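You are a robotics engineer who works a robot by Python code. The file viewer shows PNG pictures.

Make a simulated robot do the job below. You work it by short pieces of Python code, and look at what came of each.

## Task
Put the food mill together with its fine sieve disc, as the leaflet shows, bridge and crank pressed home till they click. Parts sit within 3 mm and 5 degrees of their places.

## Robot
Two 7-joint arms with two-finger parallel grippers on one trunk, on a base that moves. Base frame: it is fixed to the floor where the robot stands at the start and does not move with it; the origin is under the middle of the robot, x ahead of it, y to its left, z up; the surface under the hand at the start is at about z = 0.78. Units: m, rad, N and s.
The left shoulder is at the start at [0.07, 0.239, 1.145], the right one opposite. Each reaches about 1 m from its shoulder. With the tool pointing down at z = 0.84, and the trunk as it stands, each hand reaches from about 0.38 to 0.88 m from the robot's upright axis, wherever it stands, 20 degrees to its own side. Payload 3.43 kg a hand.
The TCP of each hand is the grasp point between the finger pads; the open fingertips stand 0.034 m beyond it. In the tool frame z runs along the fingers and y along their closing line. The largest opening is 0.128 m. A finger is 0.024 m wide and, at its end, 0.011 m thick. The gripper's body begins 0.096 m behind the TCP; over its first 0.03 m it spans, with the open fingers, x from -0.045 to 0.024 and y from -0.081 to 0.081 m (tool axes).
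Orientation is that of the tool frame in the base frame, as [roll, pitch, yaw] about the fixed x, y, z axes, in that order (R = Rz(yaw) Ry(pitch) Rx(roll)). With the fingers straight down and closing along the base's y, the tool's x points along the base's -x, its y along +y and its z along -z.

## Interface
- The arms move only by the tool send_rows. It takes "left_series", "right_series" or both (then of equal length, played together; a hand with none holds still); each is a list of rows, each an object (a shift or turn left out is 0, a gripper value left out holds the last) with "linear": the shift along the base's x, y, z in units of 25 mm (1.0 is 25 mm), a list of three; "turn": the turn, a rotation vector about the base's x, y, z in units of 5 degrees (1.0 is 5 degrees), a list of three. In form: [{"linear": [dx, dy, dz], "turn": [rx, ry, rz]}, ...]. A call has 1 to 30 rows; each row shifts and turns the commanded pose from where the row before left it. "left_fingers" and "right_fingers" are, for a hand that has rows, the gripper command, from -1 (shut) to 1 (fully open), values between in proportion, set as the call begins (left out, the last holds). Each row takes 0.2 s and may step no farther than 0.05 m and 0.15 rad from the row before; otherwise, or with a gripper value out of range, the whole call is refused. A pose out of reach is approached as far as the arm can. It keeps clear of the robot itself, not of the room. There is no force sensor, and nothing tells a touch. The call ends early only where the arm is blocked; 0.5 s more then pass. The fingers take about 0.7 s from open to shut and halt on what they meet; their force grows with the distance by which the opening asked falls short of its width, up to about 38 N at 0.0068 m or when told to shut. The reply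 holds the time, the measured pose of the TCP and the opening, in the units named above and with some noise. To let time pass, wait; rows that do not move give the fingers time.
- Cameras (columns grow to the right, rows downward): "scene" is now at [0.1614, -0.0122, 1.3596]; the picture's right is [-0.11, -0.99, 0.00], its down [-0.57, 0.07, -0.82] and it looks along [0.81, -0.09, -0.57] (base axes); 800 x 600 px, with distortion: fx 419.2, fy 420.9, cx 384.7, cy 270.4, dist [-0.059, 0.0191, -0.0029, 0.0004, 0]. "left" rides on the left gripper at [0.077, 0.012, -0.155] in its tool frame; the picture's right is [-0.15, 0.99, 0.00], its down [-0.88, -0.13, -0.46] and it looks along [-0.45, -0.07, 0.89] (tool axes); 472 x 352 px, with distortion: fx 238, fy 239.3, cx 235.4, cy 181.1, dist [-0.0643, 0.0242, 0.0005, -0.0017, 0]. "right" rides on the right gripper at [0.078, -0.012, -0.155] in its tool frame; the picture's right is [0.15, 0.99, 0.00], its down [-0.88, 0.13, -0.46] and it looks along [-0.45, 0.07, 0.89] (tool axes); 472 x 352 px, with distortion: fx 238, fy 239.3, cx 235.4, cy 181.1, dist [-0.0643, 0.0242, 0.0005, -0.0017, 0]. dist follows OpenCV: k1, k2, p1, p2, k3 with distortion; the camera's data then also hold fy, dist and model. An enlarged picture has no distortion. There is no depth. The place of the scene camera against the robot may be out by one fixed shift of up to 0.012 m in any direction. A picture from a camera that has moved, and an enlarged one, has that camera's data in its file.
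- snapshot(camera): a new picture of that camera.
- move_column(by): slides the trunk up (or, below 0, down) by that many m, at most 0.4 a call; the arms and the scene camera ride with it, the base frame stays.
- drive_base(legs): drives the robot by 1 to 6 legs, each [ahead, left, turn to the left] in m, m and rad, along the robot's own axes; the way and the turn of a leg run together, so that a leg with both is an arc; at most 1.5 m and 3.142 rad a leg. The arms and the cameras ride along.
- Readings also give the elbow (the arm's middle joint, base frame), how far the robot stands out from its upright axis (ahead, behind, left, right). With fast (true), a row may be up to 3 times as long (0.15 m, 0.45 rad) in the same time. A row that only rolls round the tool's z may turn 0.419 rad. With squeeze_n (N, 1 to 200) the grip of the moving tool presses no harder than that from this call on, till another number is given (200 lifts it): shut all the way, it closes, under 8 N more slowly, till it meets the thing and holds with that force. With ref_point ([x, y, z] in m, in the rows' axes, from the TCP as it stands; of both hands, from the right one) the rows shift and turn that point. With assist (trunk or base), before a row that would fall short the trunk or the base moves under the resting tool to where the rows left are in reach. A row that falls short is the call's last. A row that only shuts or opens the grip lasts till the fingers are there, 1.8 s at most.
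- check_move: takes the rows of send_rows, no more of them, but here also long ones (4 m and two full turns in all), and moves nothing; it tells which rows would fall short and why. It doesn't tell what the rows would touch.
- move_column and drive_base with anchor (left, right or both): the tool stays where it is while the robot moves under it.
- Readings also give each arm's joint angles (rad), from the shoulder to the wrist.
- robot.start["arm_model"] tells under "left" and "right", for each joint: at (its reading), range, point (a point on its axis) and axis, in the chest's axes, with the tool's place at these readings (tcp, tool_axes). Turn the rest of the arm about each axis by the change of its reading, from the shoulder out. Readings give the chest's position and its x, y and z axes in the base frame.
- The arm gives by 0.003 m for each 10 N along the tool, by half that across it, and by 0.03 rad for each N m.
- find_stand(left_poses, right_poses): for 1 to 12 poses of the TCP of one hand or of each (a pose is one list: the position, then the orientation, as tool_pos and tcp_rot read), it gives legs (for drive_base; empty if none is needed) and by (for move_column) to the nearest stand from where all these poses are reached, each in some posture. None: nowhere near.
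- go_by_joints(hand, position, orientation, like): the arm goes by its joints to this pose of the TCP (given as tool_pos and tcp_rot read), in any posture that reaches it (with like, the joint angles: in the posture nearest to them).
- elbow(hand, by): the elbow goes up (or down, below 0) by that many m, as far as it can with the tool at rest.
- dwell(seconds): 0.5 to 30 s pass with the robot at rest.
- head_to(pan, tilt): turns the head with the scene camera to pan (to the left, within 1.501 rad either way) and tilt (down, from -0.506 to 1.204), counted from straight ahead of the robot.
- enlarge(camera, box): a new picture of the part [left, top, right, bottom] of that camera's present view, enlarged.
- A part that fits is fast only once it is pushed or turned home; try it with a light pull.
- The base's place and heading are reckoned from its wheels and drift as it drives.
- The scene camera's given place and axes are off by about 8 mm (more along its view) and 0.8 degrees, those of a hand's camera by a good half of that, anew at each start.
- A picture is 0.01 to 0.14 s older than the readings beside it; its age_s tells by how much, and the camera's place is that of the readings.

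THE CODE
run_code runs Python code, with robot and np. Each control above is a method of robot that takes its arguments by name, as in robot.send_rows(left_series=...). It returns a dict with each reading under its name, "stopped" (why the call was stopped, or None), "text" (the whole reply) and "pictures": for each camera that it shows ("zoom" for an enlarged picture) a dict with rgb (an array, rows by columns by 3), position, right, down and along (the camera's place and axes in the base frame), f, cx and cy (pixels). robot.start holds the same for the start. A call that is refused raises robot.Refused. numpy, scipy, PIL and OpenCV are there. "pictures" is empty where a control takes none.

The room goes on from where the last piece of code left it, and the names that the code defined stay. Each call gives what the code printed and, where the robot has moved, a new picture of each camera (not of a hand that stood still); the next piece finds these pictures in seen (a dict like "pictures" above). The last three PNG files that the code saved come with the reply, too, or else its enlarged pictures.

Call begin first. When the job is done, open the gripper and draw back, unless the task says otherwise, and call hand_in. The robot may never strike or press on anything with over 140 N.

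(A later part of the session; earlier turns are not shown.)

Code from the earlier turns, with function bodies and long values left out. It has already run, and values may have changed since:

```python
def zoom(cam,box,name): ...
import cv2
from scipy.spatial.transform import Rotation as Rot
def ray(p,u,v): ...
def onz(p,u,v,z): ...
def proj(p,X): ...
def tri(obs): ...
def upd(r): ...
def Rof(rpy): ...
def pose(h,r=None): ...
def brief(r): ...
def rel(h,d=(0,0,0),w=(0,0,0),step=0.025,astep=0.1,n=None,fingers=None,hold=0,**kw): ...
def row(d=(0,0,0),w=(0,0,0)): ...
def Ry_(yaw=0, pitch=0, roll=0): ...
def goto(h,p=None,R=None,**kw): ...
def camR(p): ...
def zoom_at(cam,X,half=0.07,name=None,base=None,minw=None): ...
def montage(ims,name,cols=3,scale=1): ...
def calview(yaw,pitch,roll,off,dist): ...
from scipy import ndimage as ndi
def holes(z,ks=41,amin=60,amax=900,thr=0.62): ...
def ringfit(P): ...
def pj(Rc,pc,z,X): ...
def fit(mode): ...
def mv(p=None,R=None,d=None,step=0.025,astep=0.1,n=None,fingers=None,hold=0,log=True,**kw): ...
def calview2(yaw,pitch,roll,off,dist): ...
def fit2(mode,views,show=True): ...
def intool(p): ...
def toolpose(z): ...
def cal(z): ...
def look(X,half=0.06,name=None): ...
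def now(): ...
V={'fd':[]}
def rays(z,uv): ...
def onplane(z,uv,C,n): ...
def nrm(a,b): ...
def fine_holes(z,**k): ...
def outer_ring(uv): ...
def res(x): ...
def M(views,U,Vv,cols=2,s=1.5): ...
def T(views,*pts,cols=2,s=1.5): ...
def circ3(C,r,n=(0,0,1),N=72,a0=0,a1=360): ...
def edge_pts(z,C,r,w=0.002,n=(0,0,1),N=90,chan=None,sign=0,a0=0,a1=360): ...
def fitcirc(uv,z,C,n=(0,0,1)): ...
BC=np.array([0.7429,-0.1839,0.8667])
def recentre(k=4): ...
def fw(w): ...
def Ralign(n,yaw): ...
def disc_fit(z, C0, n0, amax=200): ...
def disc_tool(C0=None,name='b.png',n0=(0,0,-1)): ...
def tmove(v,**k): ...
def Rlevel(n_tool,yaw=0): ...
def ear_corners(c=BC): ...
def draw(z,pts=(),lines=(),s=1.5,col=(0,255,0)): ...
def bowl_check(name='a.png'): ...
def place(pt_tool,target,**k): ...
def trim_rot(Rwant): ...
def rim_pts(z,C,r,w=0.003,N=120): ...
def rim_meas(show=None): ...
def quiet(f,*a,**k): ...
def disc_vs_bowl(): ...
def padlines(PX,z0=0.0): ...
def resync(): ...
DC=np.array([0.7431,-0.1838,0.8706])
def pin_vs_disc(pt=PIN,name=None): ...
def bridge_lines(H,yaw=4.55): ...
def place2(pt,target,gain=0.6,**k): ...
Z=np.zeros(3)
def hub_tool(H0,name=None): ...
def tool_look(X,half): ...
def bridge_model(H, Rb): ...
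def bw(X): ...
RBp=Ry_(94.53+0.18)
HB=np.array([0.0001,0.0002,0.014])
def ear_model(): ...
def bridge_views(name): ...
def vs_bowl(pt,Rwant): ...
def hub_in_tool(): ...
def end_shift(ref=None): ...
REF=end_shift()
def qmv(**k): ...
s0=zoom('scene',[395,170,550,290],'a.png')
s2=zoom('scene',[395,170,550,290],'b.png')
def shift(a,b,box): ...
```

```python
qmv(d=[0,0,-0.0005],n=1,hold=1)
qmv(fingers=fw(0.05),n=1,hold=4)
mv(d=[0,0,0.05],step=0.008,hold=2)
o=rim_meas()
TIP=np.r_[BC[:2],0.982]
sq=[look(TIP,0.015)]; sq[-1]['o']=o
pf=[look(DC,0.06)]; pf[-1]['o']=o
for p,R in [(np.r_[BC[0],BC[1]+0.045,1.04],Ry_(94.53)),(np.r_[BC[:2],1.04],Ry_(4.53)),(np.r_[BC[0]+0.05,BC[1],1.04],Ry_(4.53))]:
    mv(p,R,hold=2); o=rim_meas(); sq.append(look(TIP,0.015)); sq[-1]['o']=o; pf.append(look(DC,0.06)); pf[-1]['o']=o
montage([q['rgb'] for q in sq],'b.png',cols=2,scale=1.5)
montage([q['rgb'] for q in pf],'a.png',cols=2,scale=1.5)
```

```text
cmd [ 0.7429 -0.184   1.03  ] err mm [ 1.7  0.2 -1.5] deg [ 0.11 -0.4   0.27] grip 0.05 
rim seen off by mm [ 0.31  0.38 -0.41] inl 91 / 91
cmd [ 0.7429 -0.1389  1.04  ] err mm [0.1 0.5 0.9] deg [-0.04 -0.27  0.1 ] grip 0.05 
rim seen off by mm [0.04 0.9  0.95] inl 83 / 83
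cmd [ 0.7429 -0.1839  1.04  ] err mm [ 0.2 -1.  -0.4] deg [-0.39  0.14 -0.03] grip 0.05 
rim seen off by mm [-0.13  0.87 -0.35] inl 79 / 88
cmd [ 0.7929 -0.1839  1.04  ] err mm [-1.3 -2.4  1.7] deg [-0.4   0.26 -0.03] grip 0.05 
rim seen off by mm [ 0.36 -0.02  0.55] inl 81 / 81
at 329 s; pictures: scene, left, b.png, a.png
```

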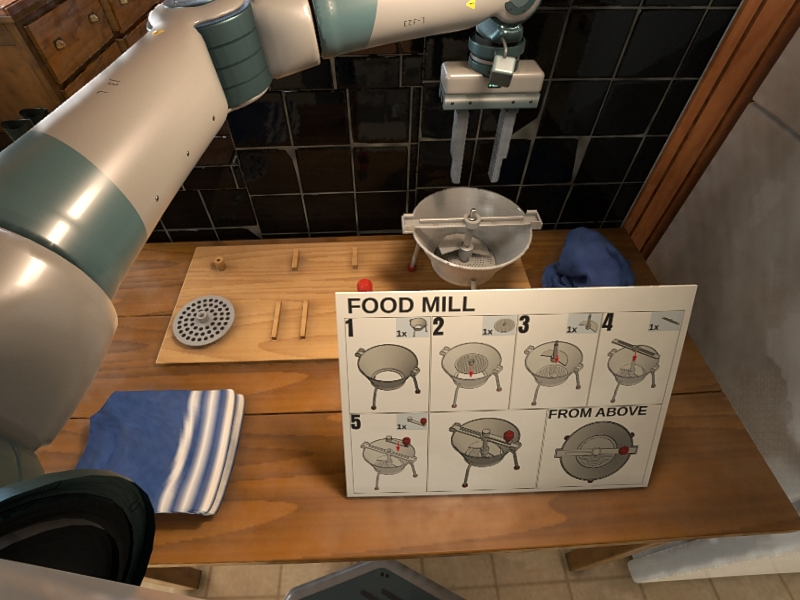

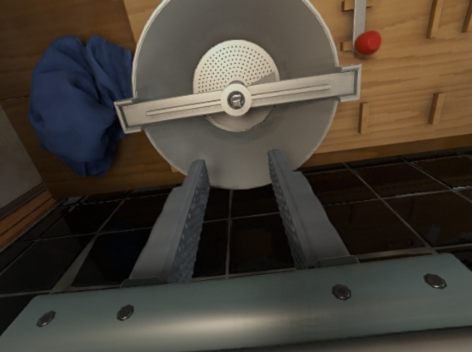

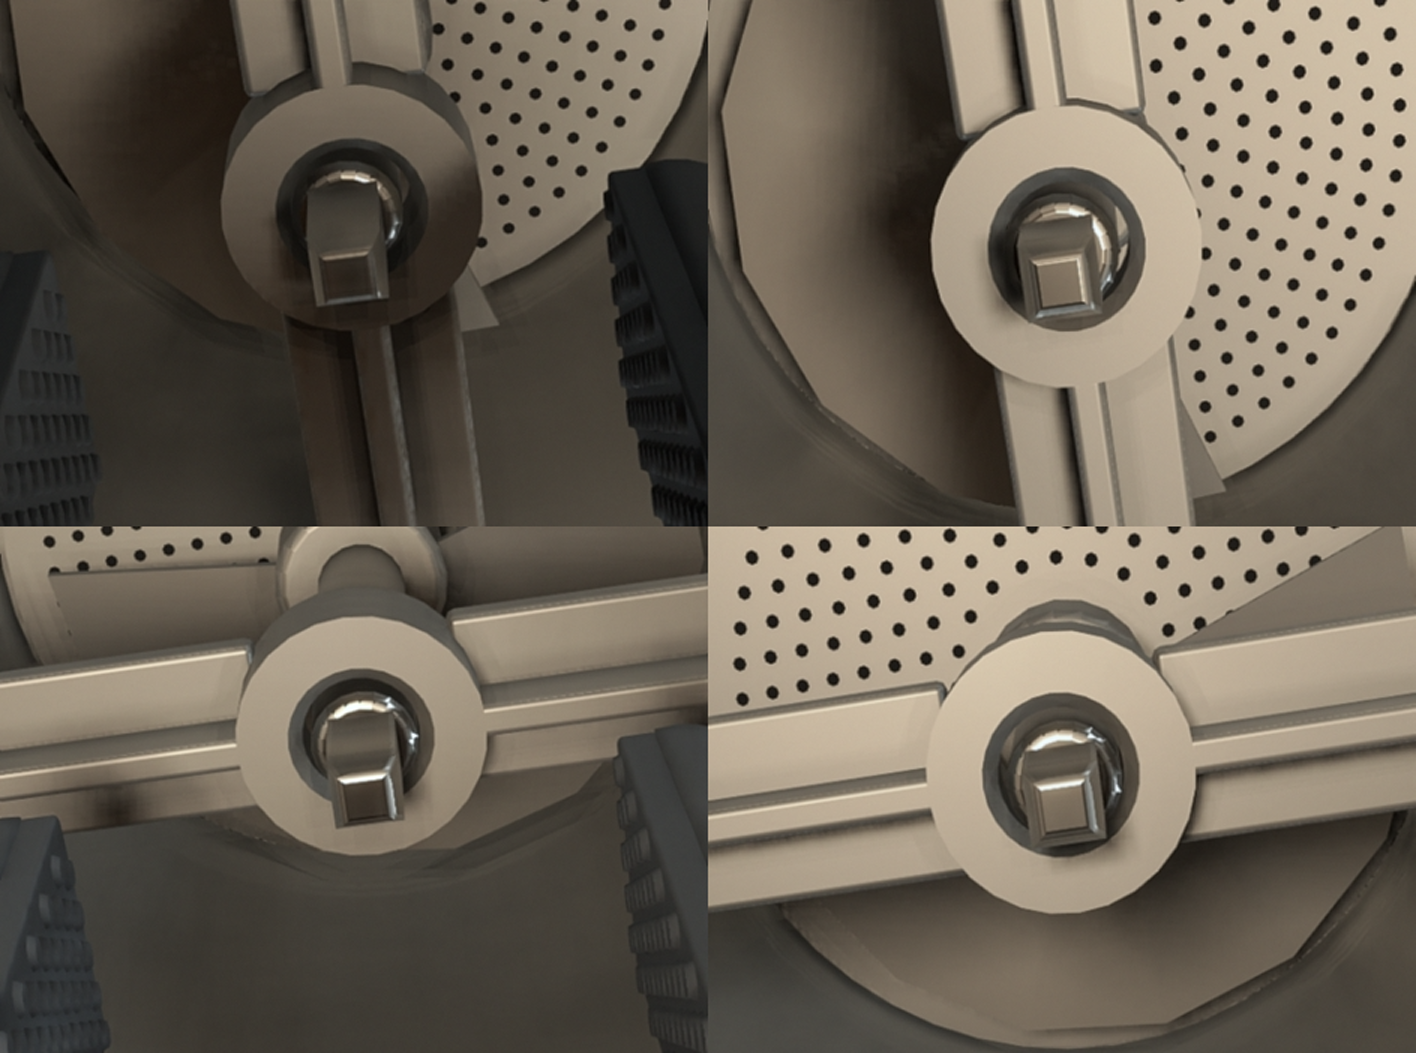

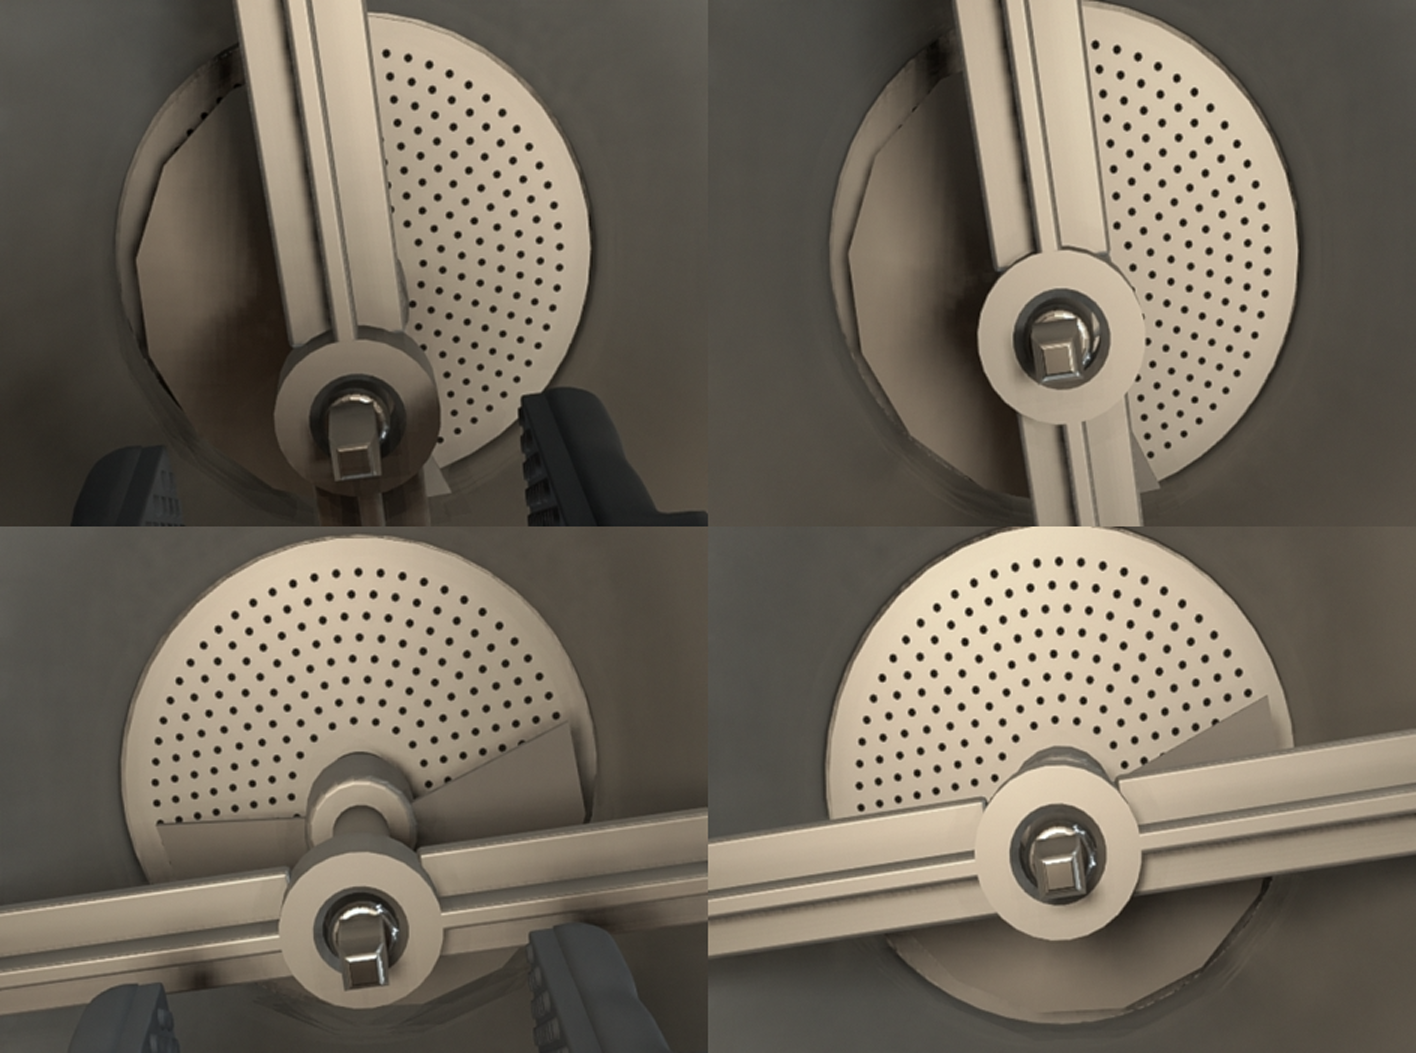

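```python
def corr(q):
    p=dict(q); p['position']=q['position']-q['o']; return p
SQ=[corr(q) for q in sq]; PF=[corr(q) for q in pf]
tip,e=T(SQ,(349,277),(1060,282),(367,800),(1065,806)); print('tip',tip,e,(tip-BC)[:2]*1000)
print('bridge hub',T(SQ,(352,208),(1066,246),(362,736),(1061,772)))
lo=onz(*M(PF,158,826),0.872); hi,e=T(PF,(570,722),(1268,696),(450,494),(1160,490)); print(lo,hi,e)
d=hi-lo; d0=np.array([0.7564,0.3339])-np.array([0.7797,0.2423]); print('blade turn since holder',np.degrees(np.arctan2(d[1],d[0])-np.arctan2(d0[1],d0[0])),'low edge angle',np.degrees(np.arctan2(*(lo-tip)[1::-1]))+90)
for pts in ([(1019,258),(1092,247),(1102,312),(1028,322)],[(1027,779),(1099,769),(1108,836),(1034,846)]):
    q=np.array([onz(*M(SQ,*p),0.979) for p in pts]); dd=np.roll(q,-1,0)-q; print(np.linalg.norm(dd,axis=1),np.degrees(np.arctan2(dd[:,1],dd[:,0]))%90)
K=V['ck']
ch,e=T(K,(331,129),(1080,391),(482,734)); kn,e2=T(K,(404,486),(1004,103),(168,803)); print('crank hub top',ch,e,'knob top',kn,e2,np.degrees(np.arctan2(*(kn-ch)[1::-1])),np.linalg.norm((kn-ch)[:2]))
print('arm corner a',T(K,(313,183),(1099,324),(427,719)),'b',T(K,(372,167),(1040,335),(437,786)))
print('hub dia',np.linalg.norm(onz(*M(K,284,129),ch[2])-onz(*M(K,380,129),ch[2])),'knob dia',np.linalg.norm(onz(*M(K,344,475),kn[2]-0.012)-onz(*M(K,462,475),kn[2]-0.012)))
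```

```text
tip [ 0.7433 -0.1835  0.9839] [0.0002, 0.0002, 0.0003, 0.0002] [0.4003 0.3855]
bridge hub (array([ 0.7428, -0.1839,  0.9658]), [0.0001, 0.0003, 0.0003, 0.0002])
[ 0.7478 -0.231   0.872 ] [ 0.7238 -0.1396  0.9019] [0.0002, 0.0001, 0.0001, 0.0001]
blade turn since holder 0.4099488710623506 low edge angle 5.359033669605225
[0.0072 0.0062 0.0074 0.0061] [4.5539 5.599  3.825  3.9015]
[0.0071 0.0064 0.0074 0.0064] [3.7429 4.6792 3.6579 2.0058]
crank hub top [ 0.6244 -0.013   0.8239] [0.0001, 0.0011, 0.0011] knob top [ 0.6993 -0.0074  0.8534] [0.0003, 0.001, 0.0011] 4.308372685282408 0.07514843719214585
arm corner a (array([ 0.6356, -0.0192,  0.8106]), [0.0003, 0.0009, 0.0012]) b (array([ 0.6342, -0.0049,  0.8089]), [0.0002, 0.0011, 0.0013])
hub dia 0.02155817475855722 knob dia 0.027706200125554827
at 329 s; pictures: none, as the robot has not moved
```

```python
mv([0.76,-0.15,1.09],Ry_(4.53))
mv([0.71,-0.01,1.09],Ry_(94.5),step=0.02)
RK=Ry_(184.4)
mv([0.70,0.02,1.07],RK,hold=2,fingers=fw(0.10))
l1=cal(robot.snapshot(camera='left')['pictures']['left'])
r=mv([0.68,0.10,1.0],Ry_(184.4,-25,0),hold=2,step=0.015); print(r['left_elbow'],r['left_joint angles'])
l2=cal(robot.snapshot(camera='left')['pictures']['left'])
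CH=np.array([0.6244,-0.013,0.824])
kv=[look(CH+[0.035,0,-0.005],0.05)]
montage([l1['rgb'][:351],l2['rgb'][:351],kv[0]['rgb']],'a.png',cols=2,scale=1.5)
```

```text
cmd [ 0.76 -0.15  1.09] err mm [ 1.9  0.  -0.5] deg [-0.44  0.02 -0.03] grip 0.05 
cmd [ 0.71 -0.01  1.09] err mm [ 1.4 -0.3 -0.9] deg [-0.01 -0.61  0.13] grip 0.05 
cmd [0.7  0.02 1.07] err mm [ 1.4  0.5 -0.9] deg [ 0.45 -0.14 -0.04] grip 0.0996 
cmd [0.68 0.1  1.  ] err mm [-0.4  1.1 -1.6] deg [ 0.51 -0.15  0.07] grip 0.0996 
[0.5906, 0.3886, 1.2288] [1.517, 1.089, -1.571, 1.756, -1.21, 1.705, 1.182]
at 340 s; pictures: scene, left, a.png
```

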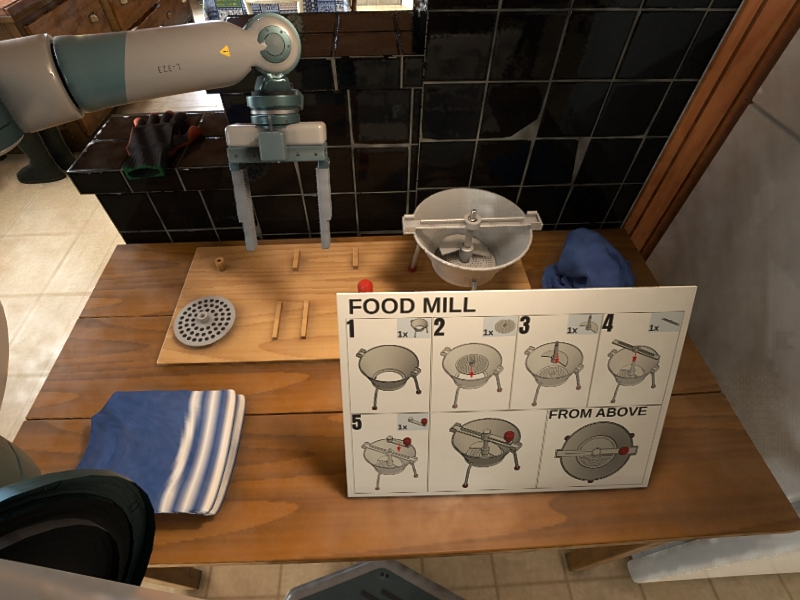

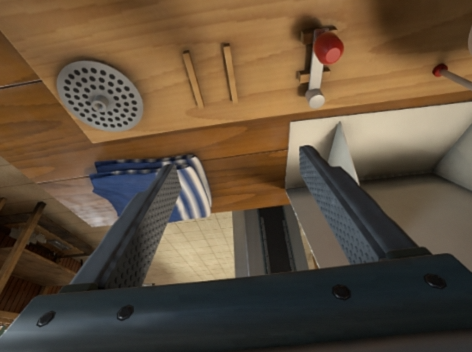

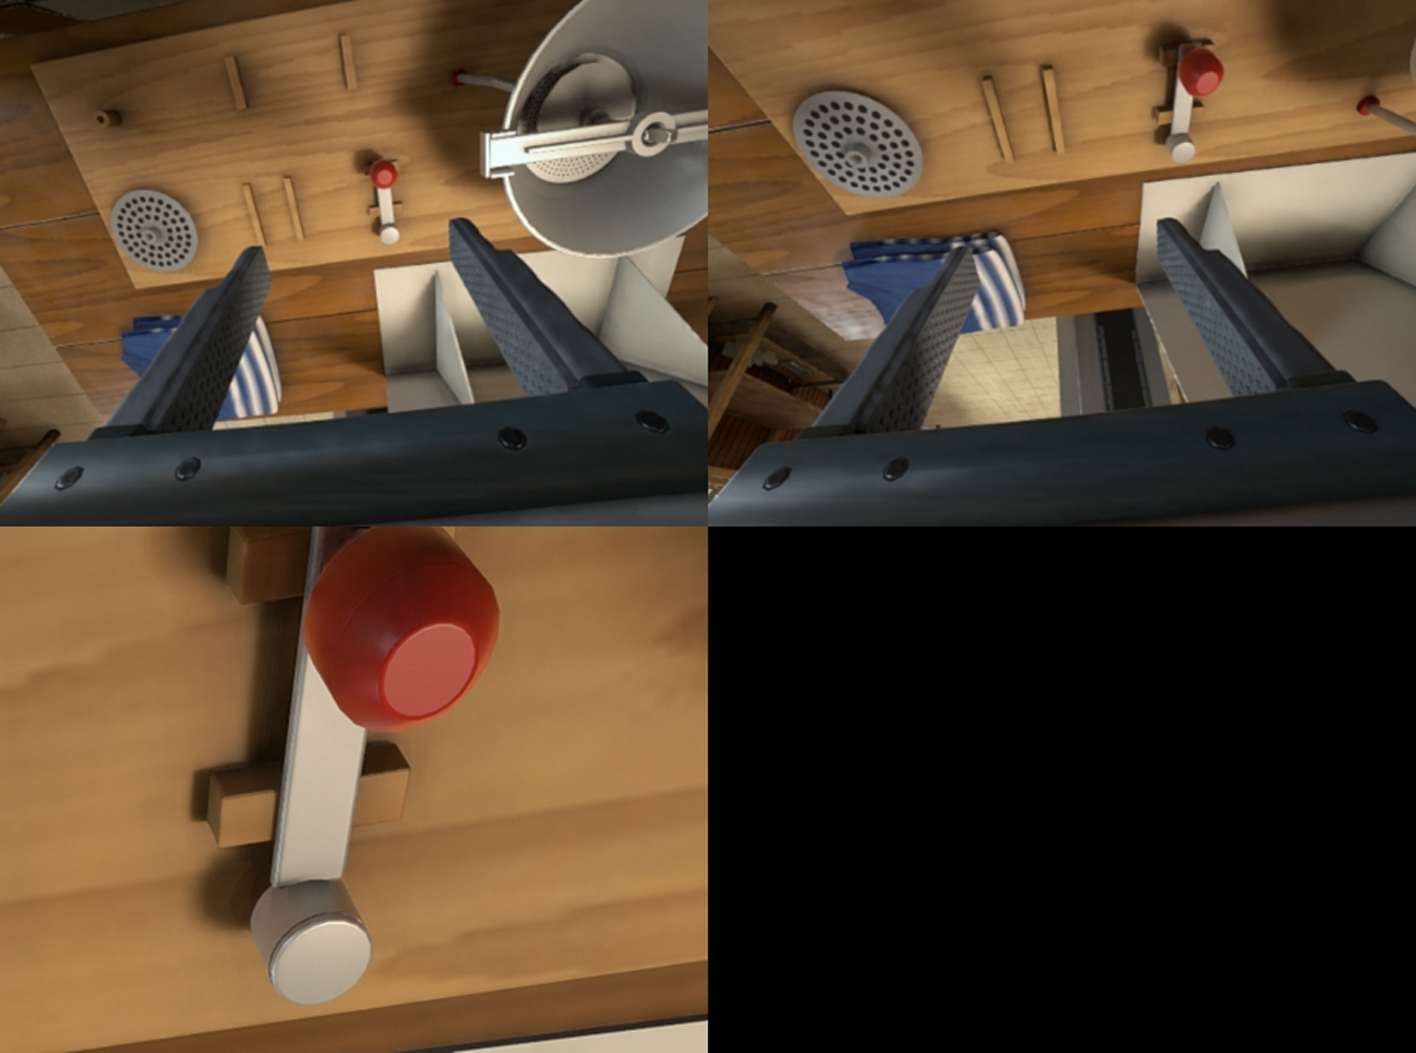

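```python
LV=[dict(l1,rgb=l1['rgb'][:351]),dict(l2,rgb=l2['rgb'][:351]),kv[0]]
o,d1=ray(*M(LV,1136,284)); _,d2=ray(*M(LV,1184,403)); n=np.cross(d1,d2)
so,sd=ray(seen['scene'],337,292.5); print('corner',so+sd*((o-so)@n)/(sd@n))
print('base back corner',T(LV,(375,269),(1143,183)),'foot',T(LV,(386,374),(1136,284)))
print('crank hub',tri([M(K,331,129),M(K,1080,391),M(K,482,734),M(LV,321,962)]),'knob',tri([M(K,404,486),M(K,1004,103),M(K,168,803),M(LV,429,670)]))
print('arm',tri([M(K,372,167),M(K,1040,335),M(LV,277,884)]),tri([M(K,313,183),M(K,1099,324),M(LV,341,878)]))
print('stick',tri([M(K,972,262),M(LV,220,797)]))
```

```text
corner [0.5154 0.0063 1.0485]
base back corner (array([0.5619, 0.0067, 0.7835]), [0.0015, 0.0015]) foot (array([ 0.3815, -0.0031,  0.791 ]), [0.0009, 0.0009])
crank hub (array([ 0.6245, -0.013 ,  0.8246]), [0.0002, 0.0012, 0.001, 0.0002]) knob (array([ 0.6993, -0.0073,  0.8535]), [0.0003, 0.001, 0.0011, 0.0001])
arm (array([ 0.6348, -0.0047,  0.8096]), [0.0005, 0.0007, 0.0006]) (array([ 0.6358, -0.0188,  0.8106]), [0.0003, 0.0004, 0.0002])
stick (array([0.6542, 0.0095, 0.8059]), [0.0002, 0.0002])
at 340 s; pictures: none, as the robot has not moved
```

```python
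CH=np.array([0.6245,-0.013,0.8245])
mv([0.64,0.02,0.99],RK,step=0.015,fingers=fw(0.042),hold=1)
recentre(3)
place(Z,np.r_[CH[:2],0.94],step=0.01,hold=2)
trim_rot(RK)
place2(Z,np.r_[CH[:2],0.885],step=0.008,hold=2)
def crank_lines(H,yaw=4.4):
    a=np.radians(yaw); u=np.array([np.cos(a),np.sin(a),0]); v=np.array([-np.sin(a),np.cos(a),0])
    return [circ3(H,0.0108),circ3(H+0.075*u+[0,0,0.029],0.0075),np.array([H+[0,0,-0.0145]+i*u+0.0073*j*v for i,j in[(0.06,1),(0.06,-1),(0.01,-1),(0.01,1)]])]
kv=[look(CH,0.02),look(CH+[0.04,0,0],0.06)]
montage([draw(q,lines=crank_lines(CH)) for q in kv],'b.png',cols=2)
```

```text
cmd [0.64 0.02 0.99] err mm [ 1.9 -0.4 -1.1] deg [ 0.22 -0.21  0.13] grip 0.042 
recentred [ 0.001   0.0004 -0.0012] [ 0.394  -0.1671  0.0496]
point at [ 0.6252 -0.012   0.9402] err mm [0.7 1.  0.2] grip 0.042 elbow [0.6277, 0.3236, 1.2179]
rot err deg [ 0.1769 -0.0817  0.083 ]
point at [ 0.6243 -0.0126  0.8861] err mm [-0.4  0.2  1.1] grip 0.042 elbow [0.6257, 0.316, 1.1881]
at 346 s; pictures: scene, left, b.png
```

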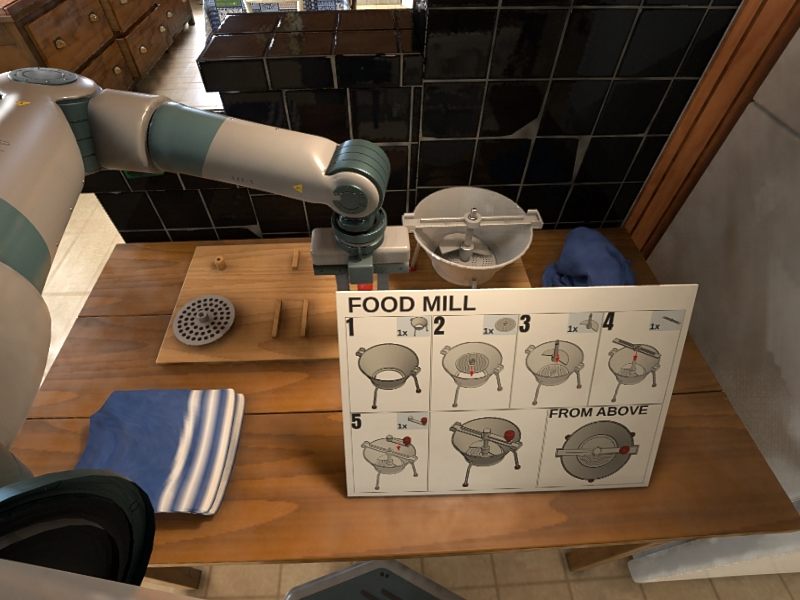

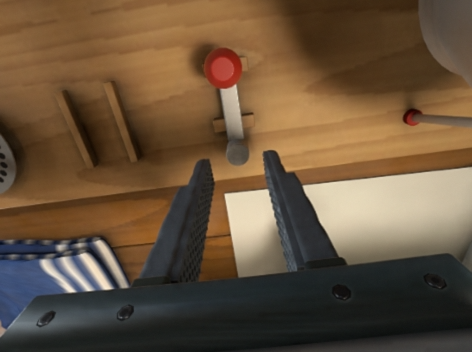

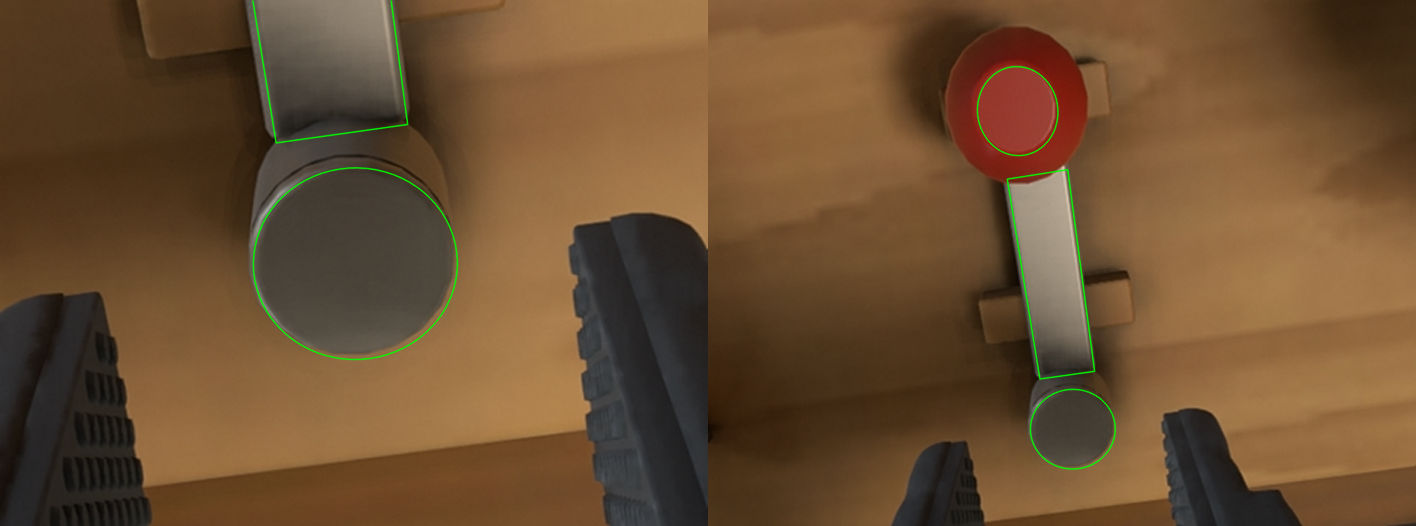

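```python
CH=np.array([0.6247,-0.0128,0.8245])
place2(Z,np.r_[CH[:2],0.862],step=0.005,hold=2)
place2(Z,np.r_[CH[:2],0.8432],step=0.004,hold=2)
place2(Z,np.r_[CH[:2],0.8432],step=0.004,hold=2,gain=0.5)
kv=[look(CH,0.02),look(CH+[0.04,0,0],0.06)]
montage([draw(q,lines=crank_lines(CH)) for q in kv],'b.png',cols=2)
t,R=now(); print(R.T@(CH-t))
```

```text
point at [ 0.6249 -0.0133  0.8625] err mm [ 0.3 -0.6  0.5] grip 0.042 elbow [0.6279, 0.3152, 1.1773]
point at [ 0.6239 -0.0127  0.8425] err mm [-0.9  0.2 -0.7] grip 0.042 elbow [0.6248, 0.314, 1.165]
point at [ 0.6235 -0.0123  0.8427] err mm [-0.8  0.4 -0.5] grip 0.042 elbow [0.6261, 0.3163, 1.1636]
[0.0012 0.0006 0.0182]
at 350 s; pictures: scene, left, b.png
```

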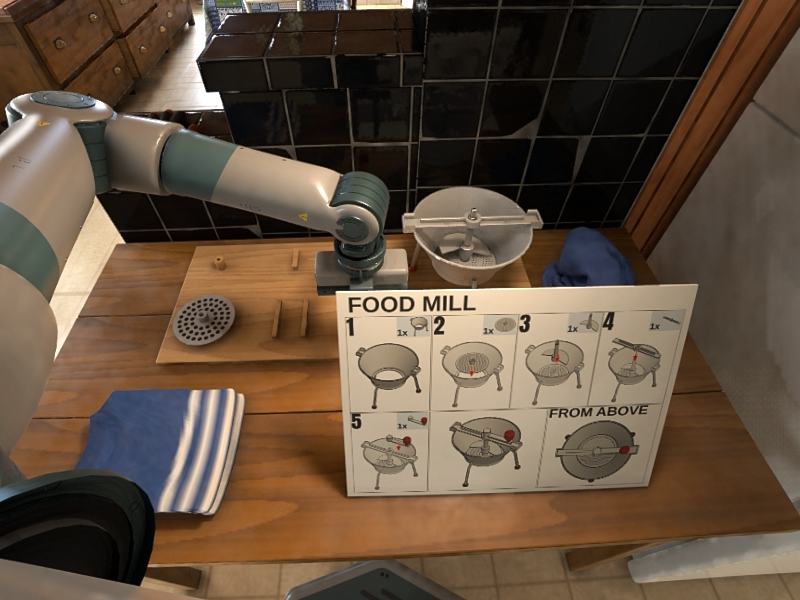

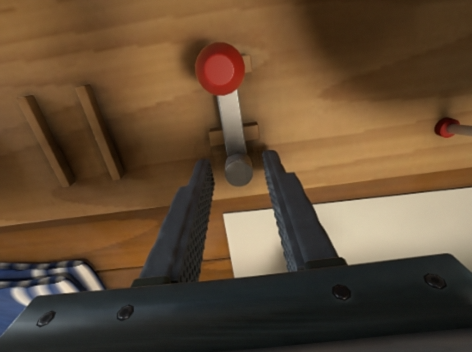

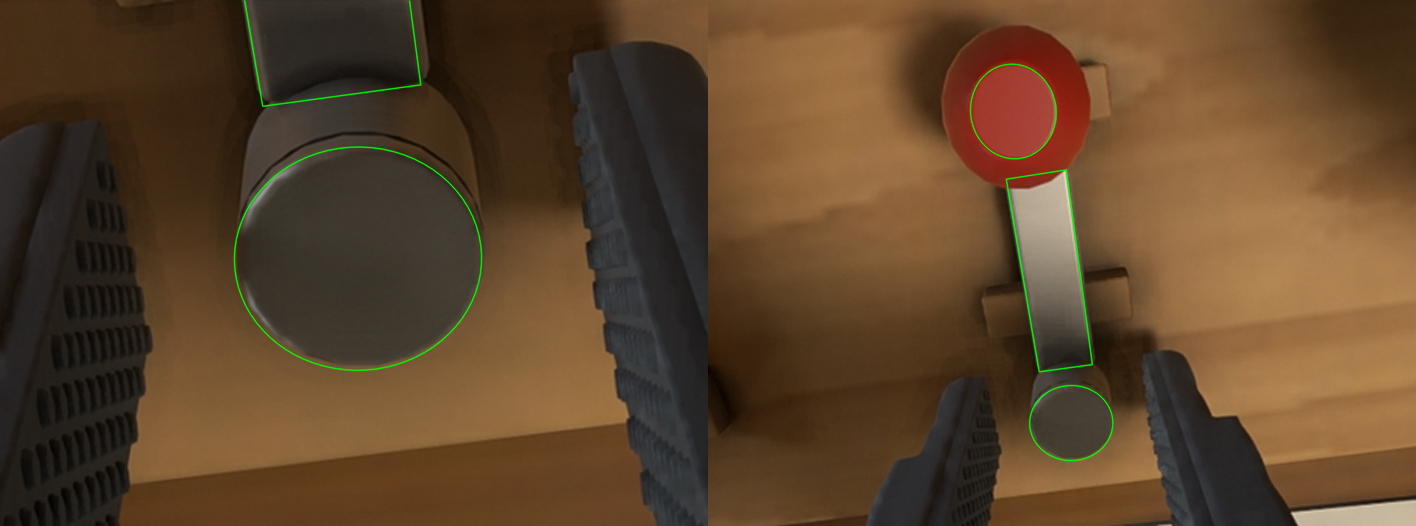

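```python
tmove([0.001,0.0004,0],n=1,hold=2,log=False)
r=mv(fingers=-1,n=1,hold=5)
mv(d=[0,0,0.02],step=0.004,hold=2)
def crank_model(H,Rb=np.eye(3)):
    c=lambda r,o:np.array([H+Rb@(np.array(o)+[r*np.cos(a),r*np.sin(a),0]) for a in np.linspace(0,2*np.pi,60)])
    return [c(0.0108,[0,0,0]),c(0.0075,[0.075,0,-0.029]),np.array([H+Rb@[i,0.0073*j,0.0145] for i,j in[(0.06,1),(0.06,-1),(0.01,-1),(0.01,1)]])]
HK=np.array([0.0004,0.0002,0.0184])
kv=[tool_look(HK,0.02),tool_look(HK+[0.075,0,-0.029],0.02)]
montage([draw(q,lines=crank_model(HK)) for q in kv],'b.png',cols=2)
mv([0.628,0.0,0.93],step=0.012)
mv([0.64,0.06,1.05],step=0.015)
mv([0.64,0.10,1.13],Ry_(104,0,0),step=0.02)
r=mv([0.60,0.08,1.17],Rot.from_rotvec(np.radians(50)*np.array([-np.sin(0.25),np.cos(0.25),0])).as_matrix()@Ry_(104),step=0.02,astep=0.08,hold=2)
t,R=now()
zs1=zoom_at('scene',t+R@[0.03,0,0.02],0.05,'a.png')
```

```text
cmd [ 0.6253 -0.0137  0.8424] err mm [-0.3 -0.4  0.3] deg [-0.05  0.15  0.22] grip 0.0211 
cmd [ 0.6253 -0.0137  0.8624] err mm [0.3 0.7 0.3] deg [-0.05  0.15  0.22] grip 0.0211 
cmd [0.628 0.    0.93 ] err mm [-1.1  0.4  1.1] deg [-0.05  0.15  0.22] grip 0.0211 
cmd [0.64 0.06 1.05] err mm [-1.6  4.3  1.2] deg [-0.05  0.15  0.22] grip 0.0211 
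cmd [0.64 0.1  1.13] err mm [ 0.7  2.7 -1.1] deg [0.01 0.21 0.08] grip 0.0211 
cmd [0.6  0.08 1.17] err mm [-1.2  0.8 -1.2] deg [ 0.31  0.02 -0.09] grip 0.0211
at 364 s; pictures: scene, left, b.png, a.png
```

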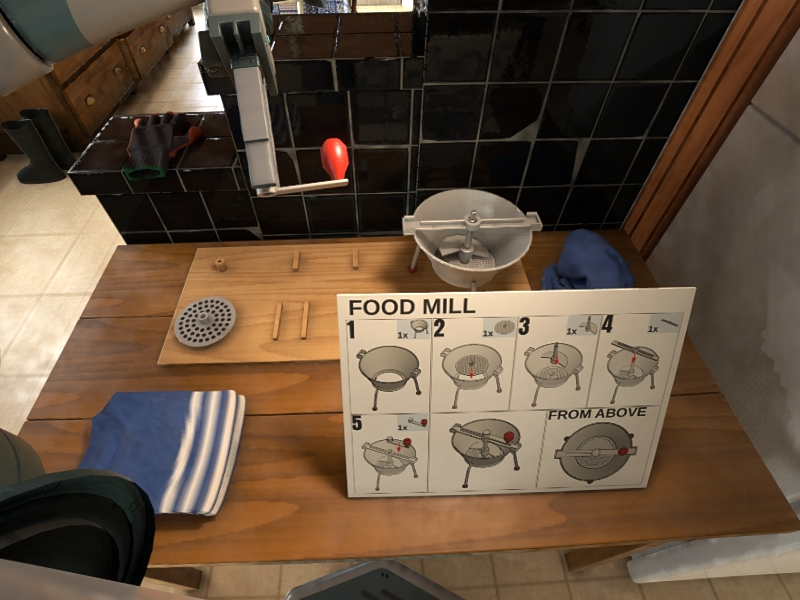

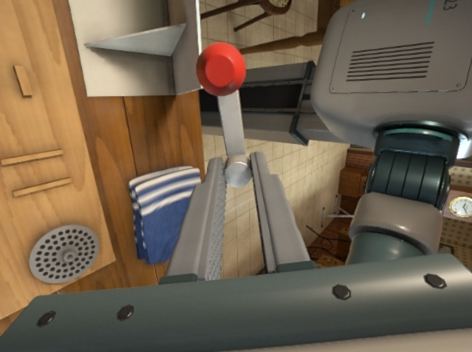

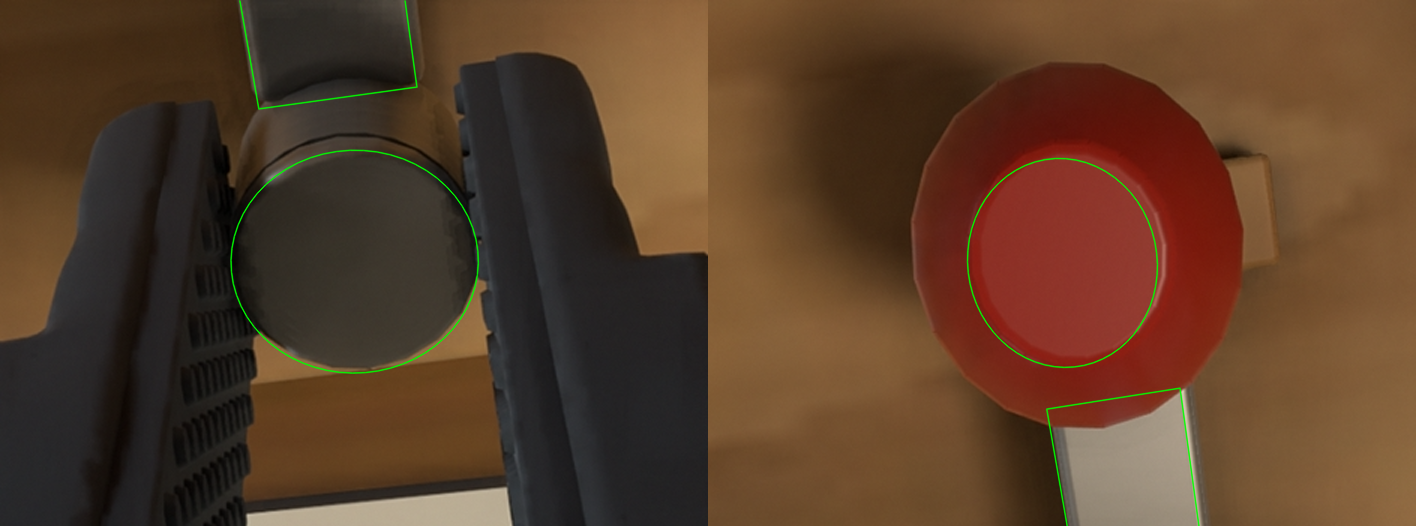

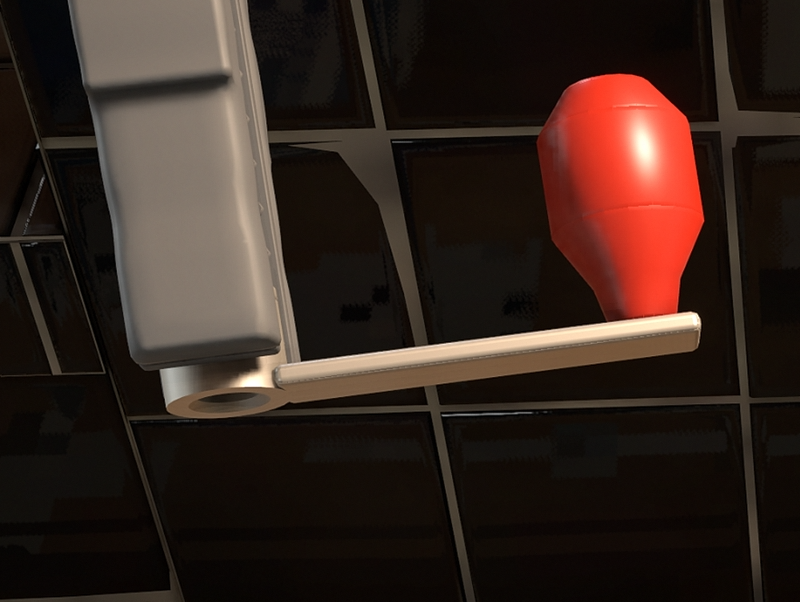

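```python
RKp=Ry_(95.05)
mv([0.68,0.06,1.11],RKp,step=0.02,astep=0.08)
mv(np.r_[BC[:2],1.08],RKp,step=0.02,hold=1)
trim_rot(RKp)
kv=[tool_look(HK,0.02),tool_look(HK+[0.075,0,-0.029],0.02)]
HK=np.array([0.0006,0.0003,0.0184])
montage([draw(q,lines=crank_model(HK)) for q in kv],'c.png',cols=2)
KB=HK+[0,0,0.0185]
TG=np.array([0.7432,-0.1836])
Wp=vs_bowl(KB,RKp)
for zt in (1.015,0.998,0.991,0.987):
    qmv(d=np.r_[-(Wp[:2]-TG)*0.6,zt-Wp[2]],step=0.005,hold=2); Wp=vs_bowl(KB,RKp)
q=look(TIP,0.025,'b.png')
zs=zoom('scene',[430,170,540,255],'a.png')
```

```text
cmd [0.68 0.06 1.11] err mm [-0.7  2.5  0.4] deg [ 0.22  0.17 -0.19] grip 0.0211 
cmd [ 0.7429 -0.1839  1.08  ] err mm [ 1.2 -1.6 -1.8] deg [ 0.23  0.05 -0.19] grip 0.0211 
rot err deg [ 0.162   0.0773 -0.1517]
xy mm [-0.66 -2.04] z 1.041 rot [ 0.16  0.08 -0.15] cmdz-z mm 2.1 rim off [ 1.   0.  -0.4]
xy mm [-0.29  1.02] z 1.0167 rot [ 0.18  0.04 -0.15] cmdz-z mm 0.4 rim off [-0.1  0.4  0.1]
xy mm [ 0.25 -0.17] z 0.9977 rot [ 0.16  0.07 -0.14] cmdz-z mm 0.7 rim off [0.6 0.9 0.1]
xy mm [0.23 1.76] z 0.9915 rot [ 0.14  0.04 -0.15] cmdz-z mm 0.2 rim off [ 0.5  0.4 -0.3]
xy mm [-0.09  0.37] z 0.987 rot [ 0.15  0.13 -0.16] cmdz-z mm 0.2 rim off [ 1.  -0.2 -0.2]
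a.png (602, 800, 3)
at 377 s; pictures: scene, left, c.png, b.png, a.png
```

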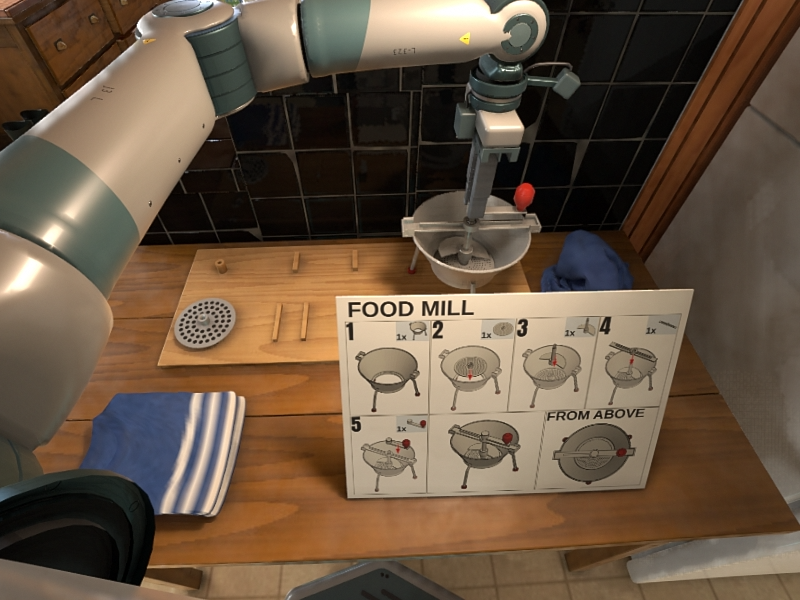

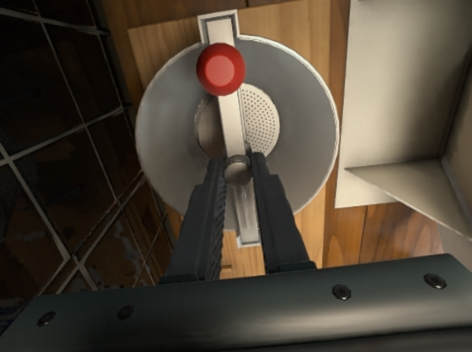

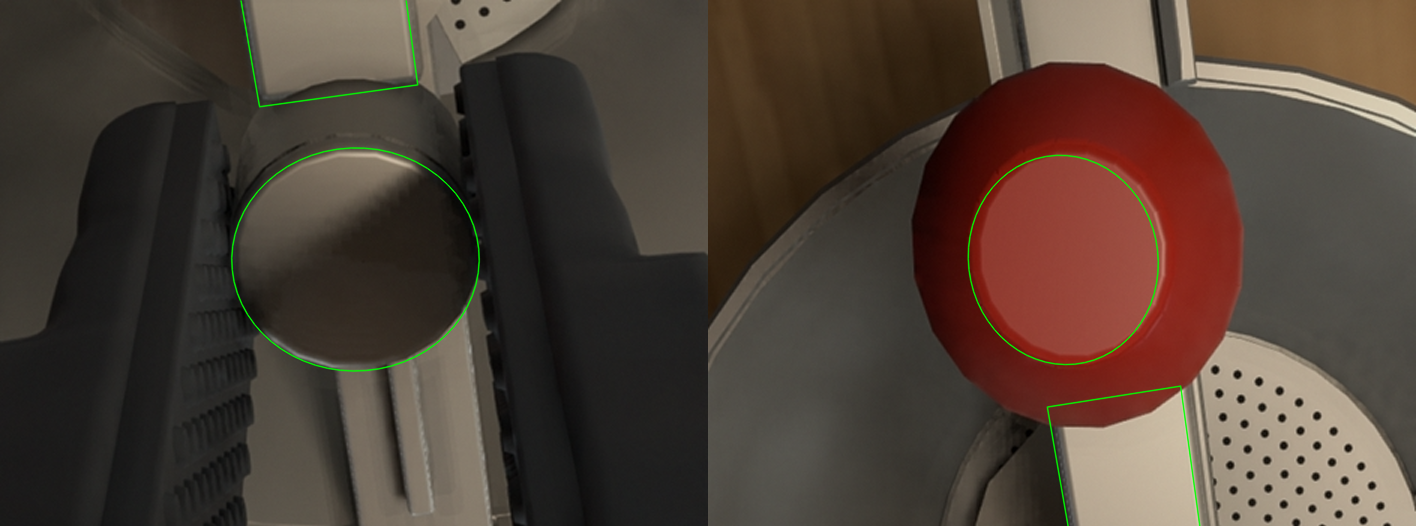

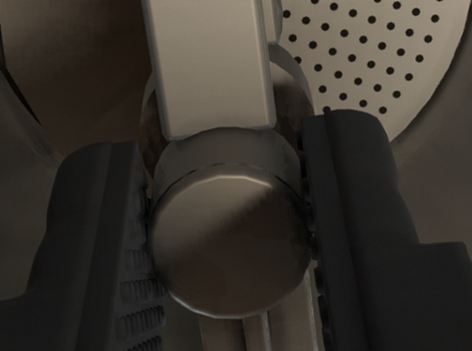

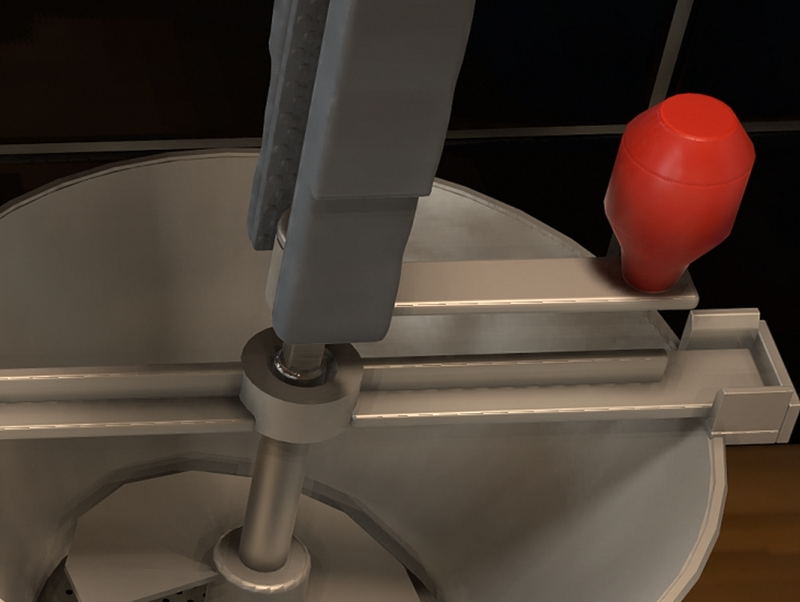

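```python
def knob_pos():
    z=robot.enlarge(camera='left',box=[178,35,262,105])['pictures']['zoom']; im=z['rgb'].astype(float)
    m=(im[...,0]>1.9*im[...,1])&(im[...,0]>1.9*im[...,2])&(im[...,0]>25); m=ndi.binary_fill_holes(m); l,n=ndi.label(m); m=l==np.bincount(l[m]).argmax()
    return np.round(ndi.center_of_mass(m),1),int(m.sum())
print(knob_pos())
for i in range(13):
    qmv(d=np.r_[-(Wp[:2]-TG)*0.3,-0.002],n=1,hold=2); W2=vs_bowl(KB,RKp)
    st=Wp[2]-W2[2]<0.0005; Wp=W2
    if st: print('stall'); break
print(knob_pos())
q=look(TIP,0.025,'b.png')
zs=zoom('scene',[430,170,540,255],'a.png')
```

```text
(array([171.3, 241. ]), 49563)
xy mm [-0.53  0.1 ] z 0.985 rot [ 0.14  0.13 -0.12] cmdz-z mm 0.2 rim off [ 0.5  0.8 -0.2]
xy mm [-0.25  0.28] z 0.9829 rot [ 0.21  0.12 -0.13] cmdz-z mm 0.3 rim off [0.  0.7 0.3]
xy mm [-0.08  1.03] z 0.9808 rot [ 0.19  0.15 -0.13] cmdz-z mm 0.4 rim off [ 0.4  0.7 -0.3]
xy mm [-0.48  1.67] z 0.9788 rot [ 0.14  0.06 -0.18] cmdz-z mm 0.4 rim off [1.2 0.4 0. ]
xy mm [0.26 1.49] z 0.9767 rot [ 0.16  0.07 -0.07] cmdz-z mm 0.5 rim off [ 0.4  0.7 -0.2]
xy mm [0.65 0.15] z 0.9741 rot [ 0.2   0.02 -0.16] cmdz-z mm 1.1 rim off [ 0.6 -0.3 -0.2]
xy mm [0.88 0.05] z 0.972 rot [ 0.17  0.06 -0.15] cmdz-z mm 1.2 rim off [0.3 0.7 1. ]
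xy mm [ 1.18 -0.29] z 0.969 rot [ 0.12  0.11 -0.13] cmdz-z mm 2.2 rim off [ 0.6 -0.3 -0.6]
xy mm [0.44 0.24] z 0.968 rot [ 0.14  0.07 -0.18] cmdz-z mm 1.2 rim off [-0.8  0.8  0.5]
xy mm [0.16 0.24] z 0.9687 rot [ 0.11 -0.24 -0.16] cmdz-z mm -1.5 rim off [1.2 1.7 1.4]
stall
(array([171.1, 242.2]), 49086)
a.png (602, 800, 3)
at 384 s; pictures: scene, left, b.png, a.png
```

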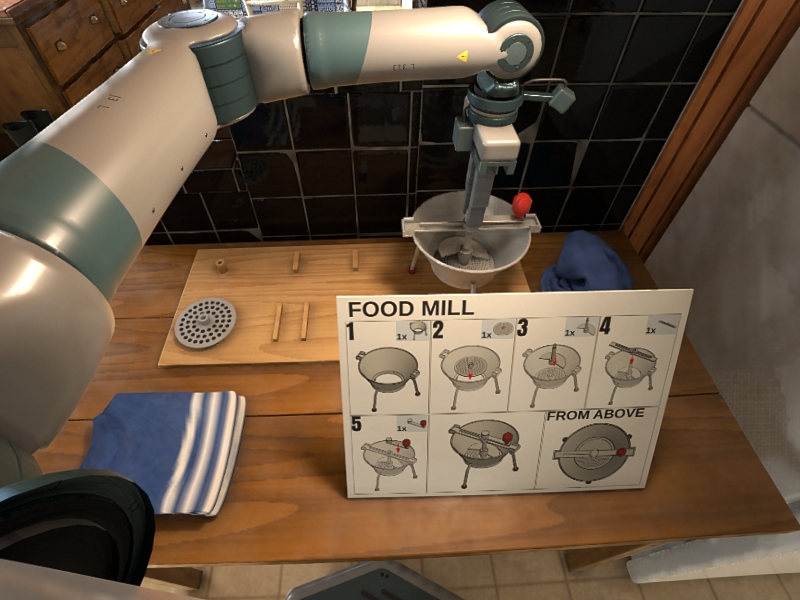

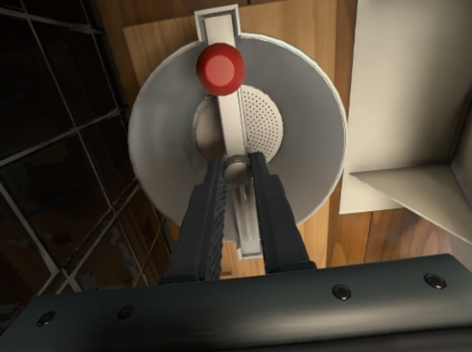

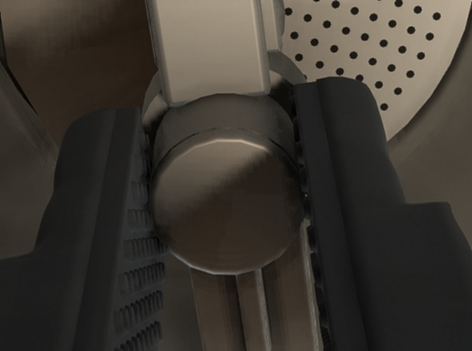

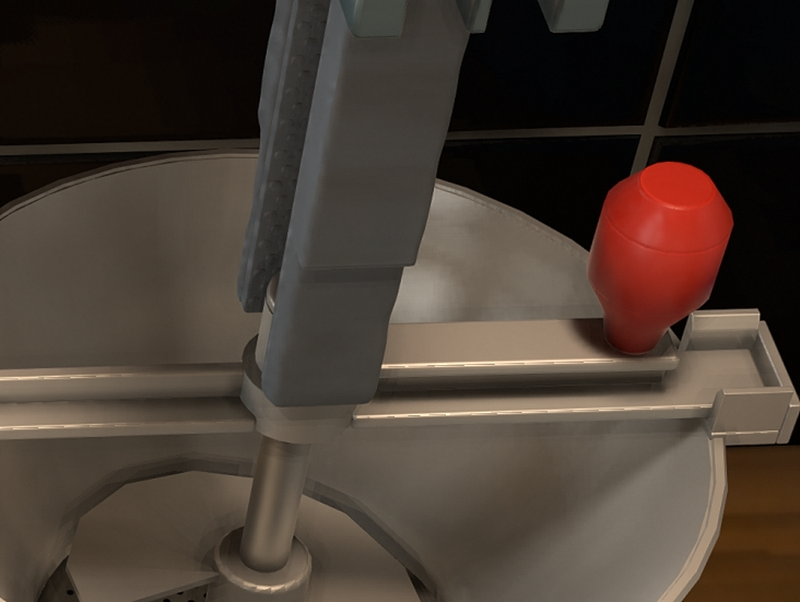

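```python
for i in range(8):
    qmv(d=[0,0,-0.001],n=1,hold=2); Wp=vs_bowl(KB,RKp); print('   ',knob_pos())
q=look(TIP,0.025,'b.png')
zs=zoom('scene',[430,170,540,255],'a.png')
```

```text
xy mm [-0.13  0.06] z 0.9687 rot [ 0.15 -0.36 -0.1 ] cmdz-z mm -2.5 rim off [0.8 0.6 0.1]
    (array([170.9, 242.1]), 49103)
xy mm [0.02 0.38] z 0.9687 rot [-0.04 -0.27 -0.11] cmdz-z mm -3.5 rim off [0.8 0.5 0.5]
    (array([170.9, 242.2]), 49078)
xy mm [0.07 0.19] z 0.9687 rot [ 0.06 -0.25 -0.1 ] cmdz-z mm -4.5 rim off [0.9 0.5 0.6]
    (array([170.9, 242.2]), 49096)
xy mm [ 0.1  -0.01] z 0.9687 rot [ 0.17 -0.21 -0.14] cmdz-z mm -5.5 rim off [0.3 0.8 0.3]
    (array([170.9, 242.3]), 49090)
xy mm [ 0.06 -0.35] z 0.9687 rot [ 0.12 -0.22 -0.14] cmdz-z mm -6.5 rim off [0.3 0.8 0.3]
    (array([170.1, 242.5]), 49017)
xy mm [ 0.01 -0.52] z 0.9687 rot [ 0.11 -0.23 -0.14] cmdz-z mm -7.4 rim off [0.6 0.3 0.2]
    (array([169.4, 242.7]), 48934)
xy mm [ 0.15 -0.32] z 0.9686 rot [-0.05 -0.13 -0.27] cmdz-z mm -8.4 rim off [ 1.3 -0.3  0.2]
    (array([169.3, 242.8]), 48897)
xy mm [ 0.09 -0.37] z 0.9686 rot [-0.21 -0.22 -0.09] cmdz-z mm -9.3 rim off [ 1.2 -0.4  0.2]
    (array([168.9, 242.8]), 48895)
a.png (602, 800, 3)
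at 390 s; pictures: scene, b.png, a.png
```

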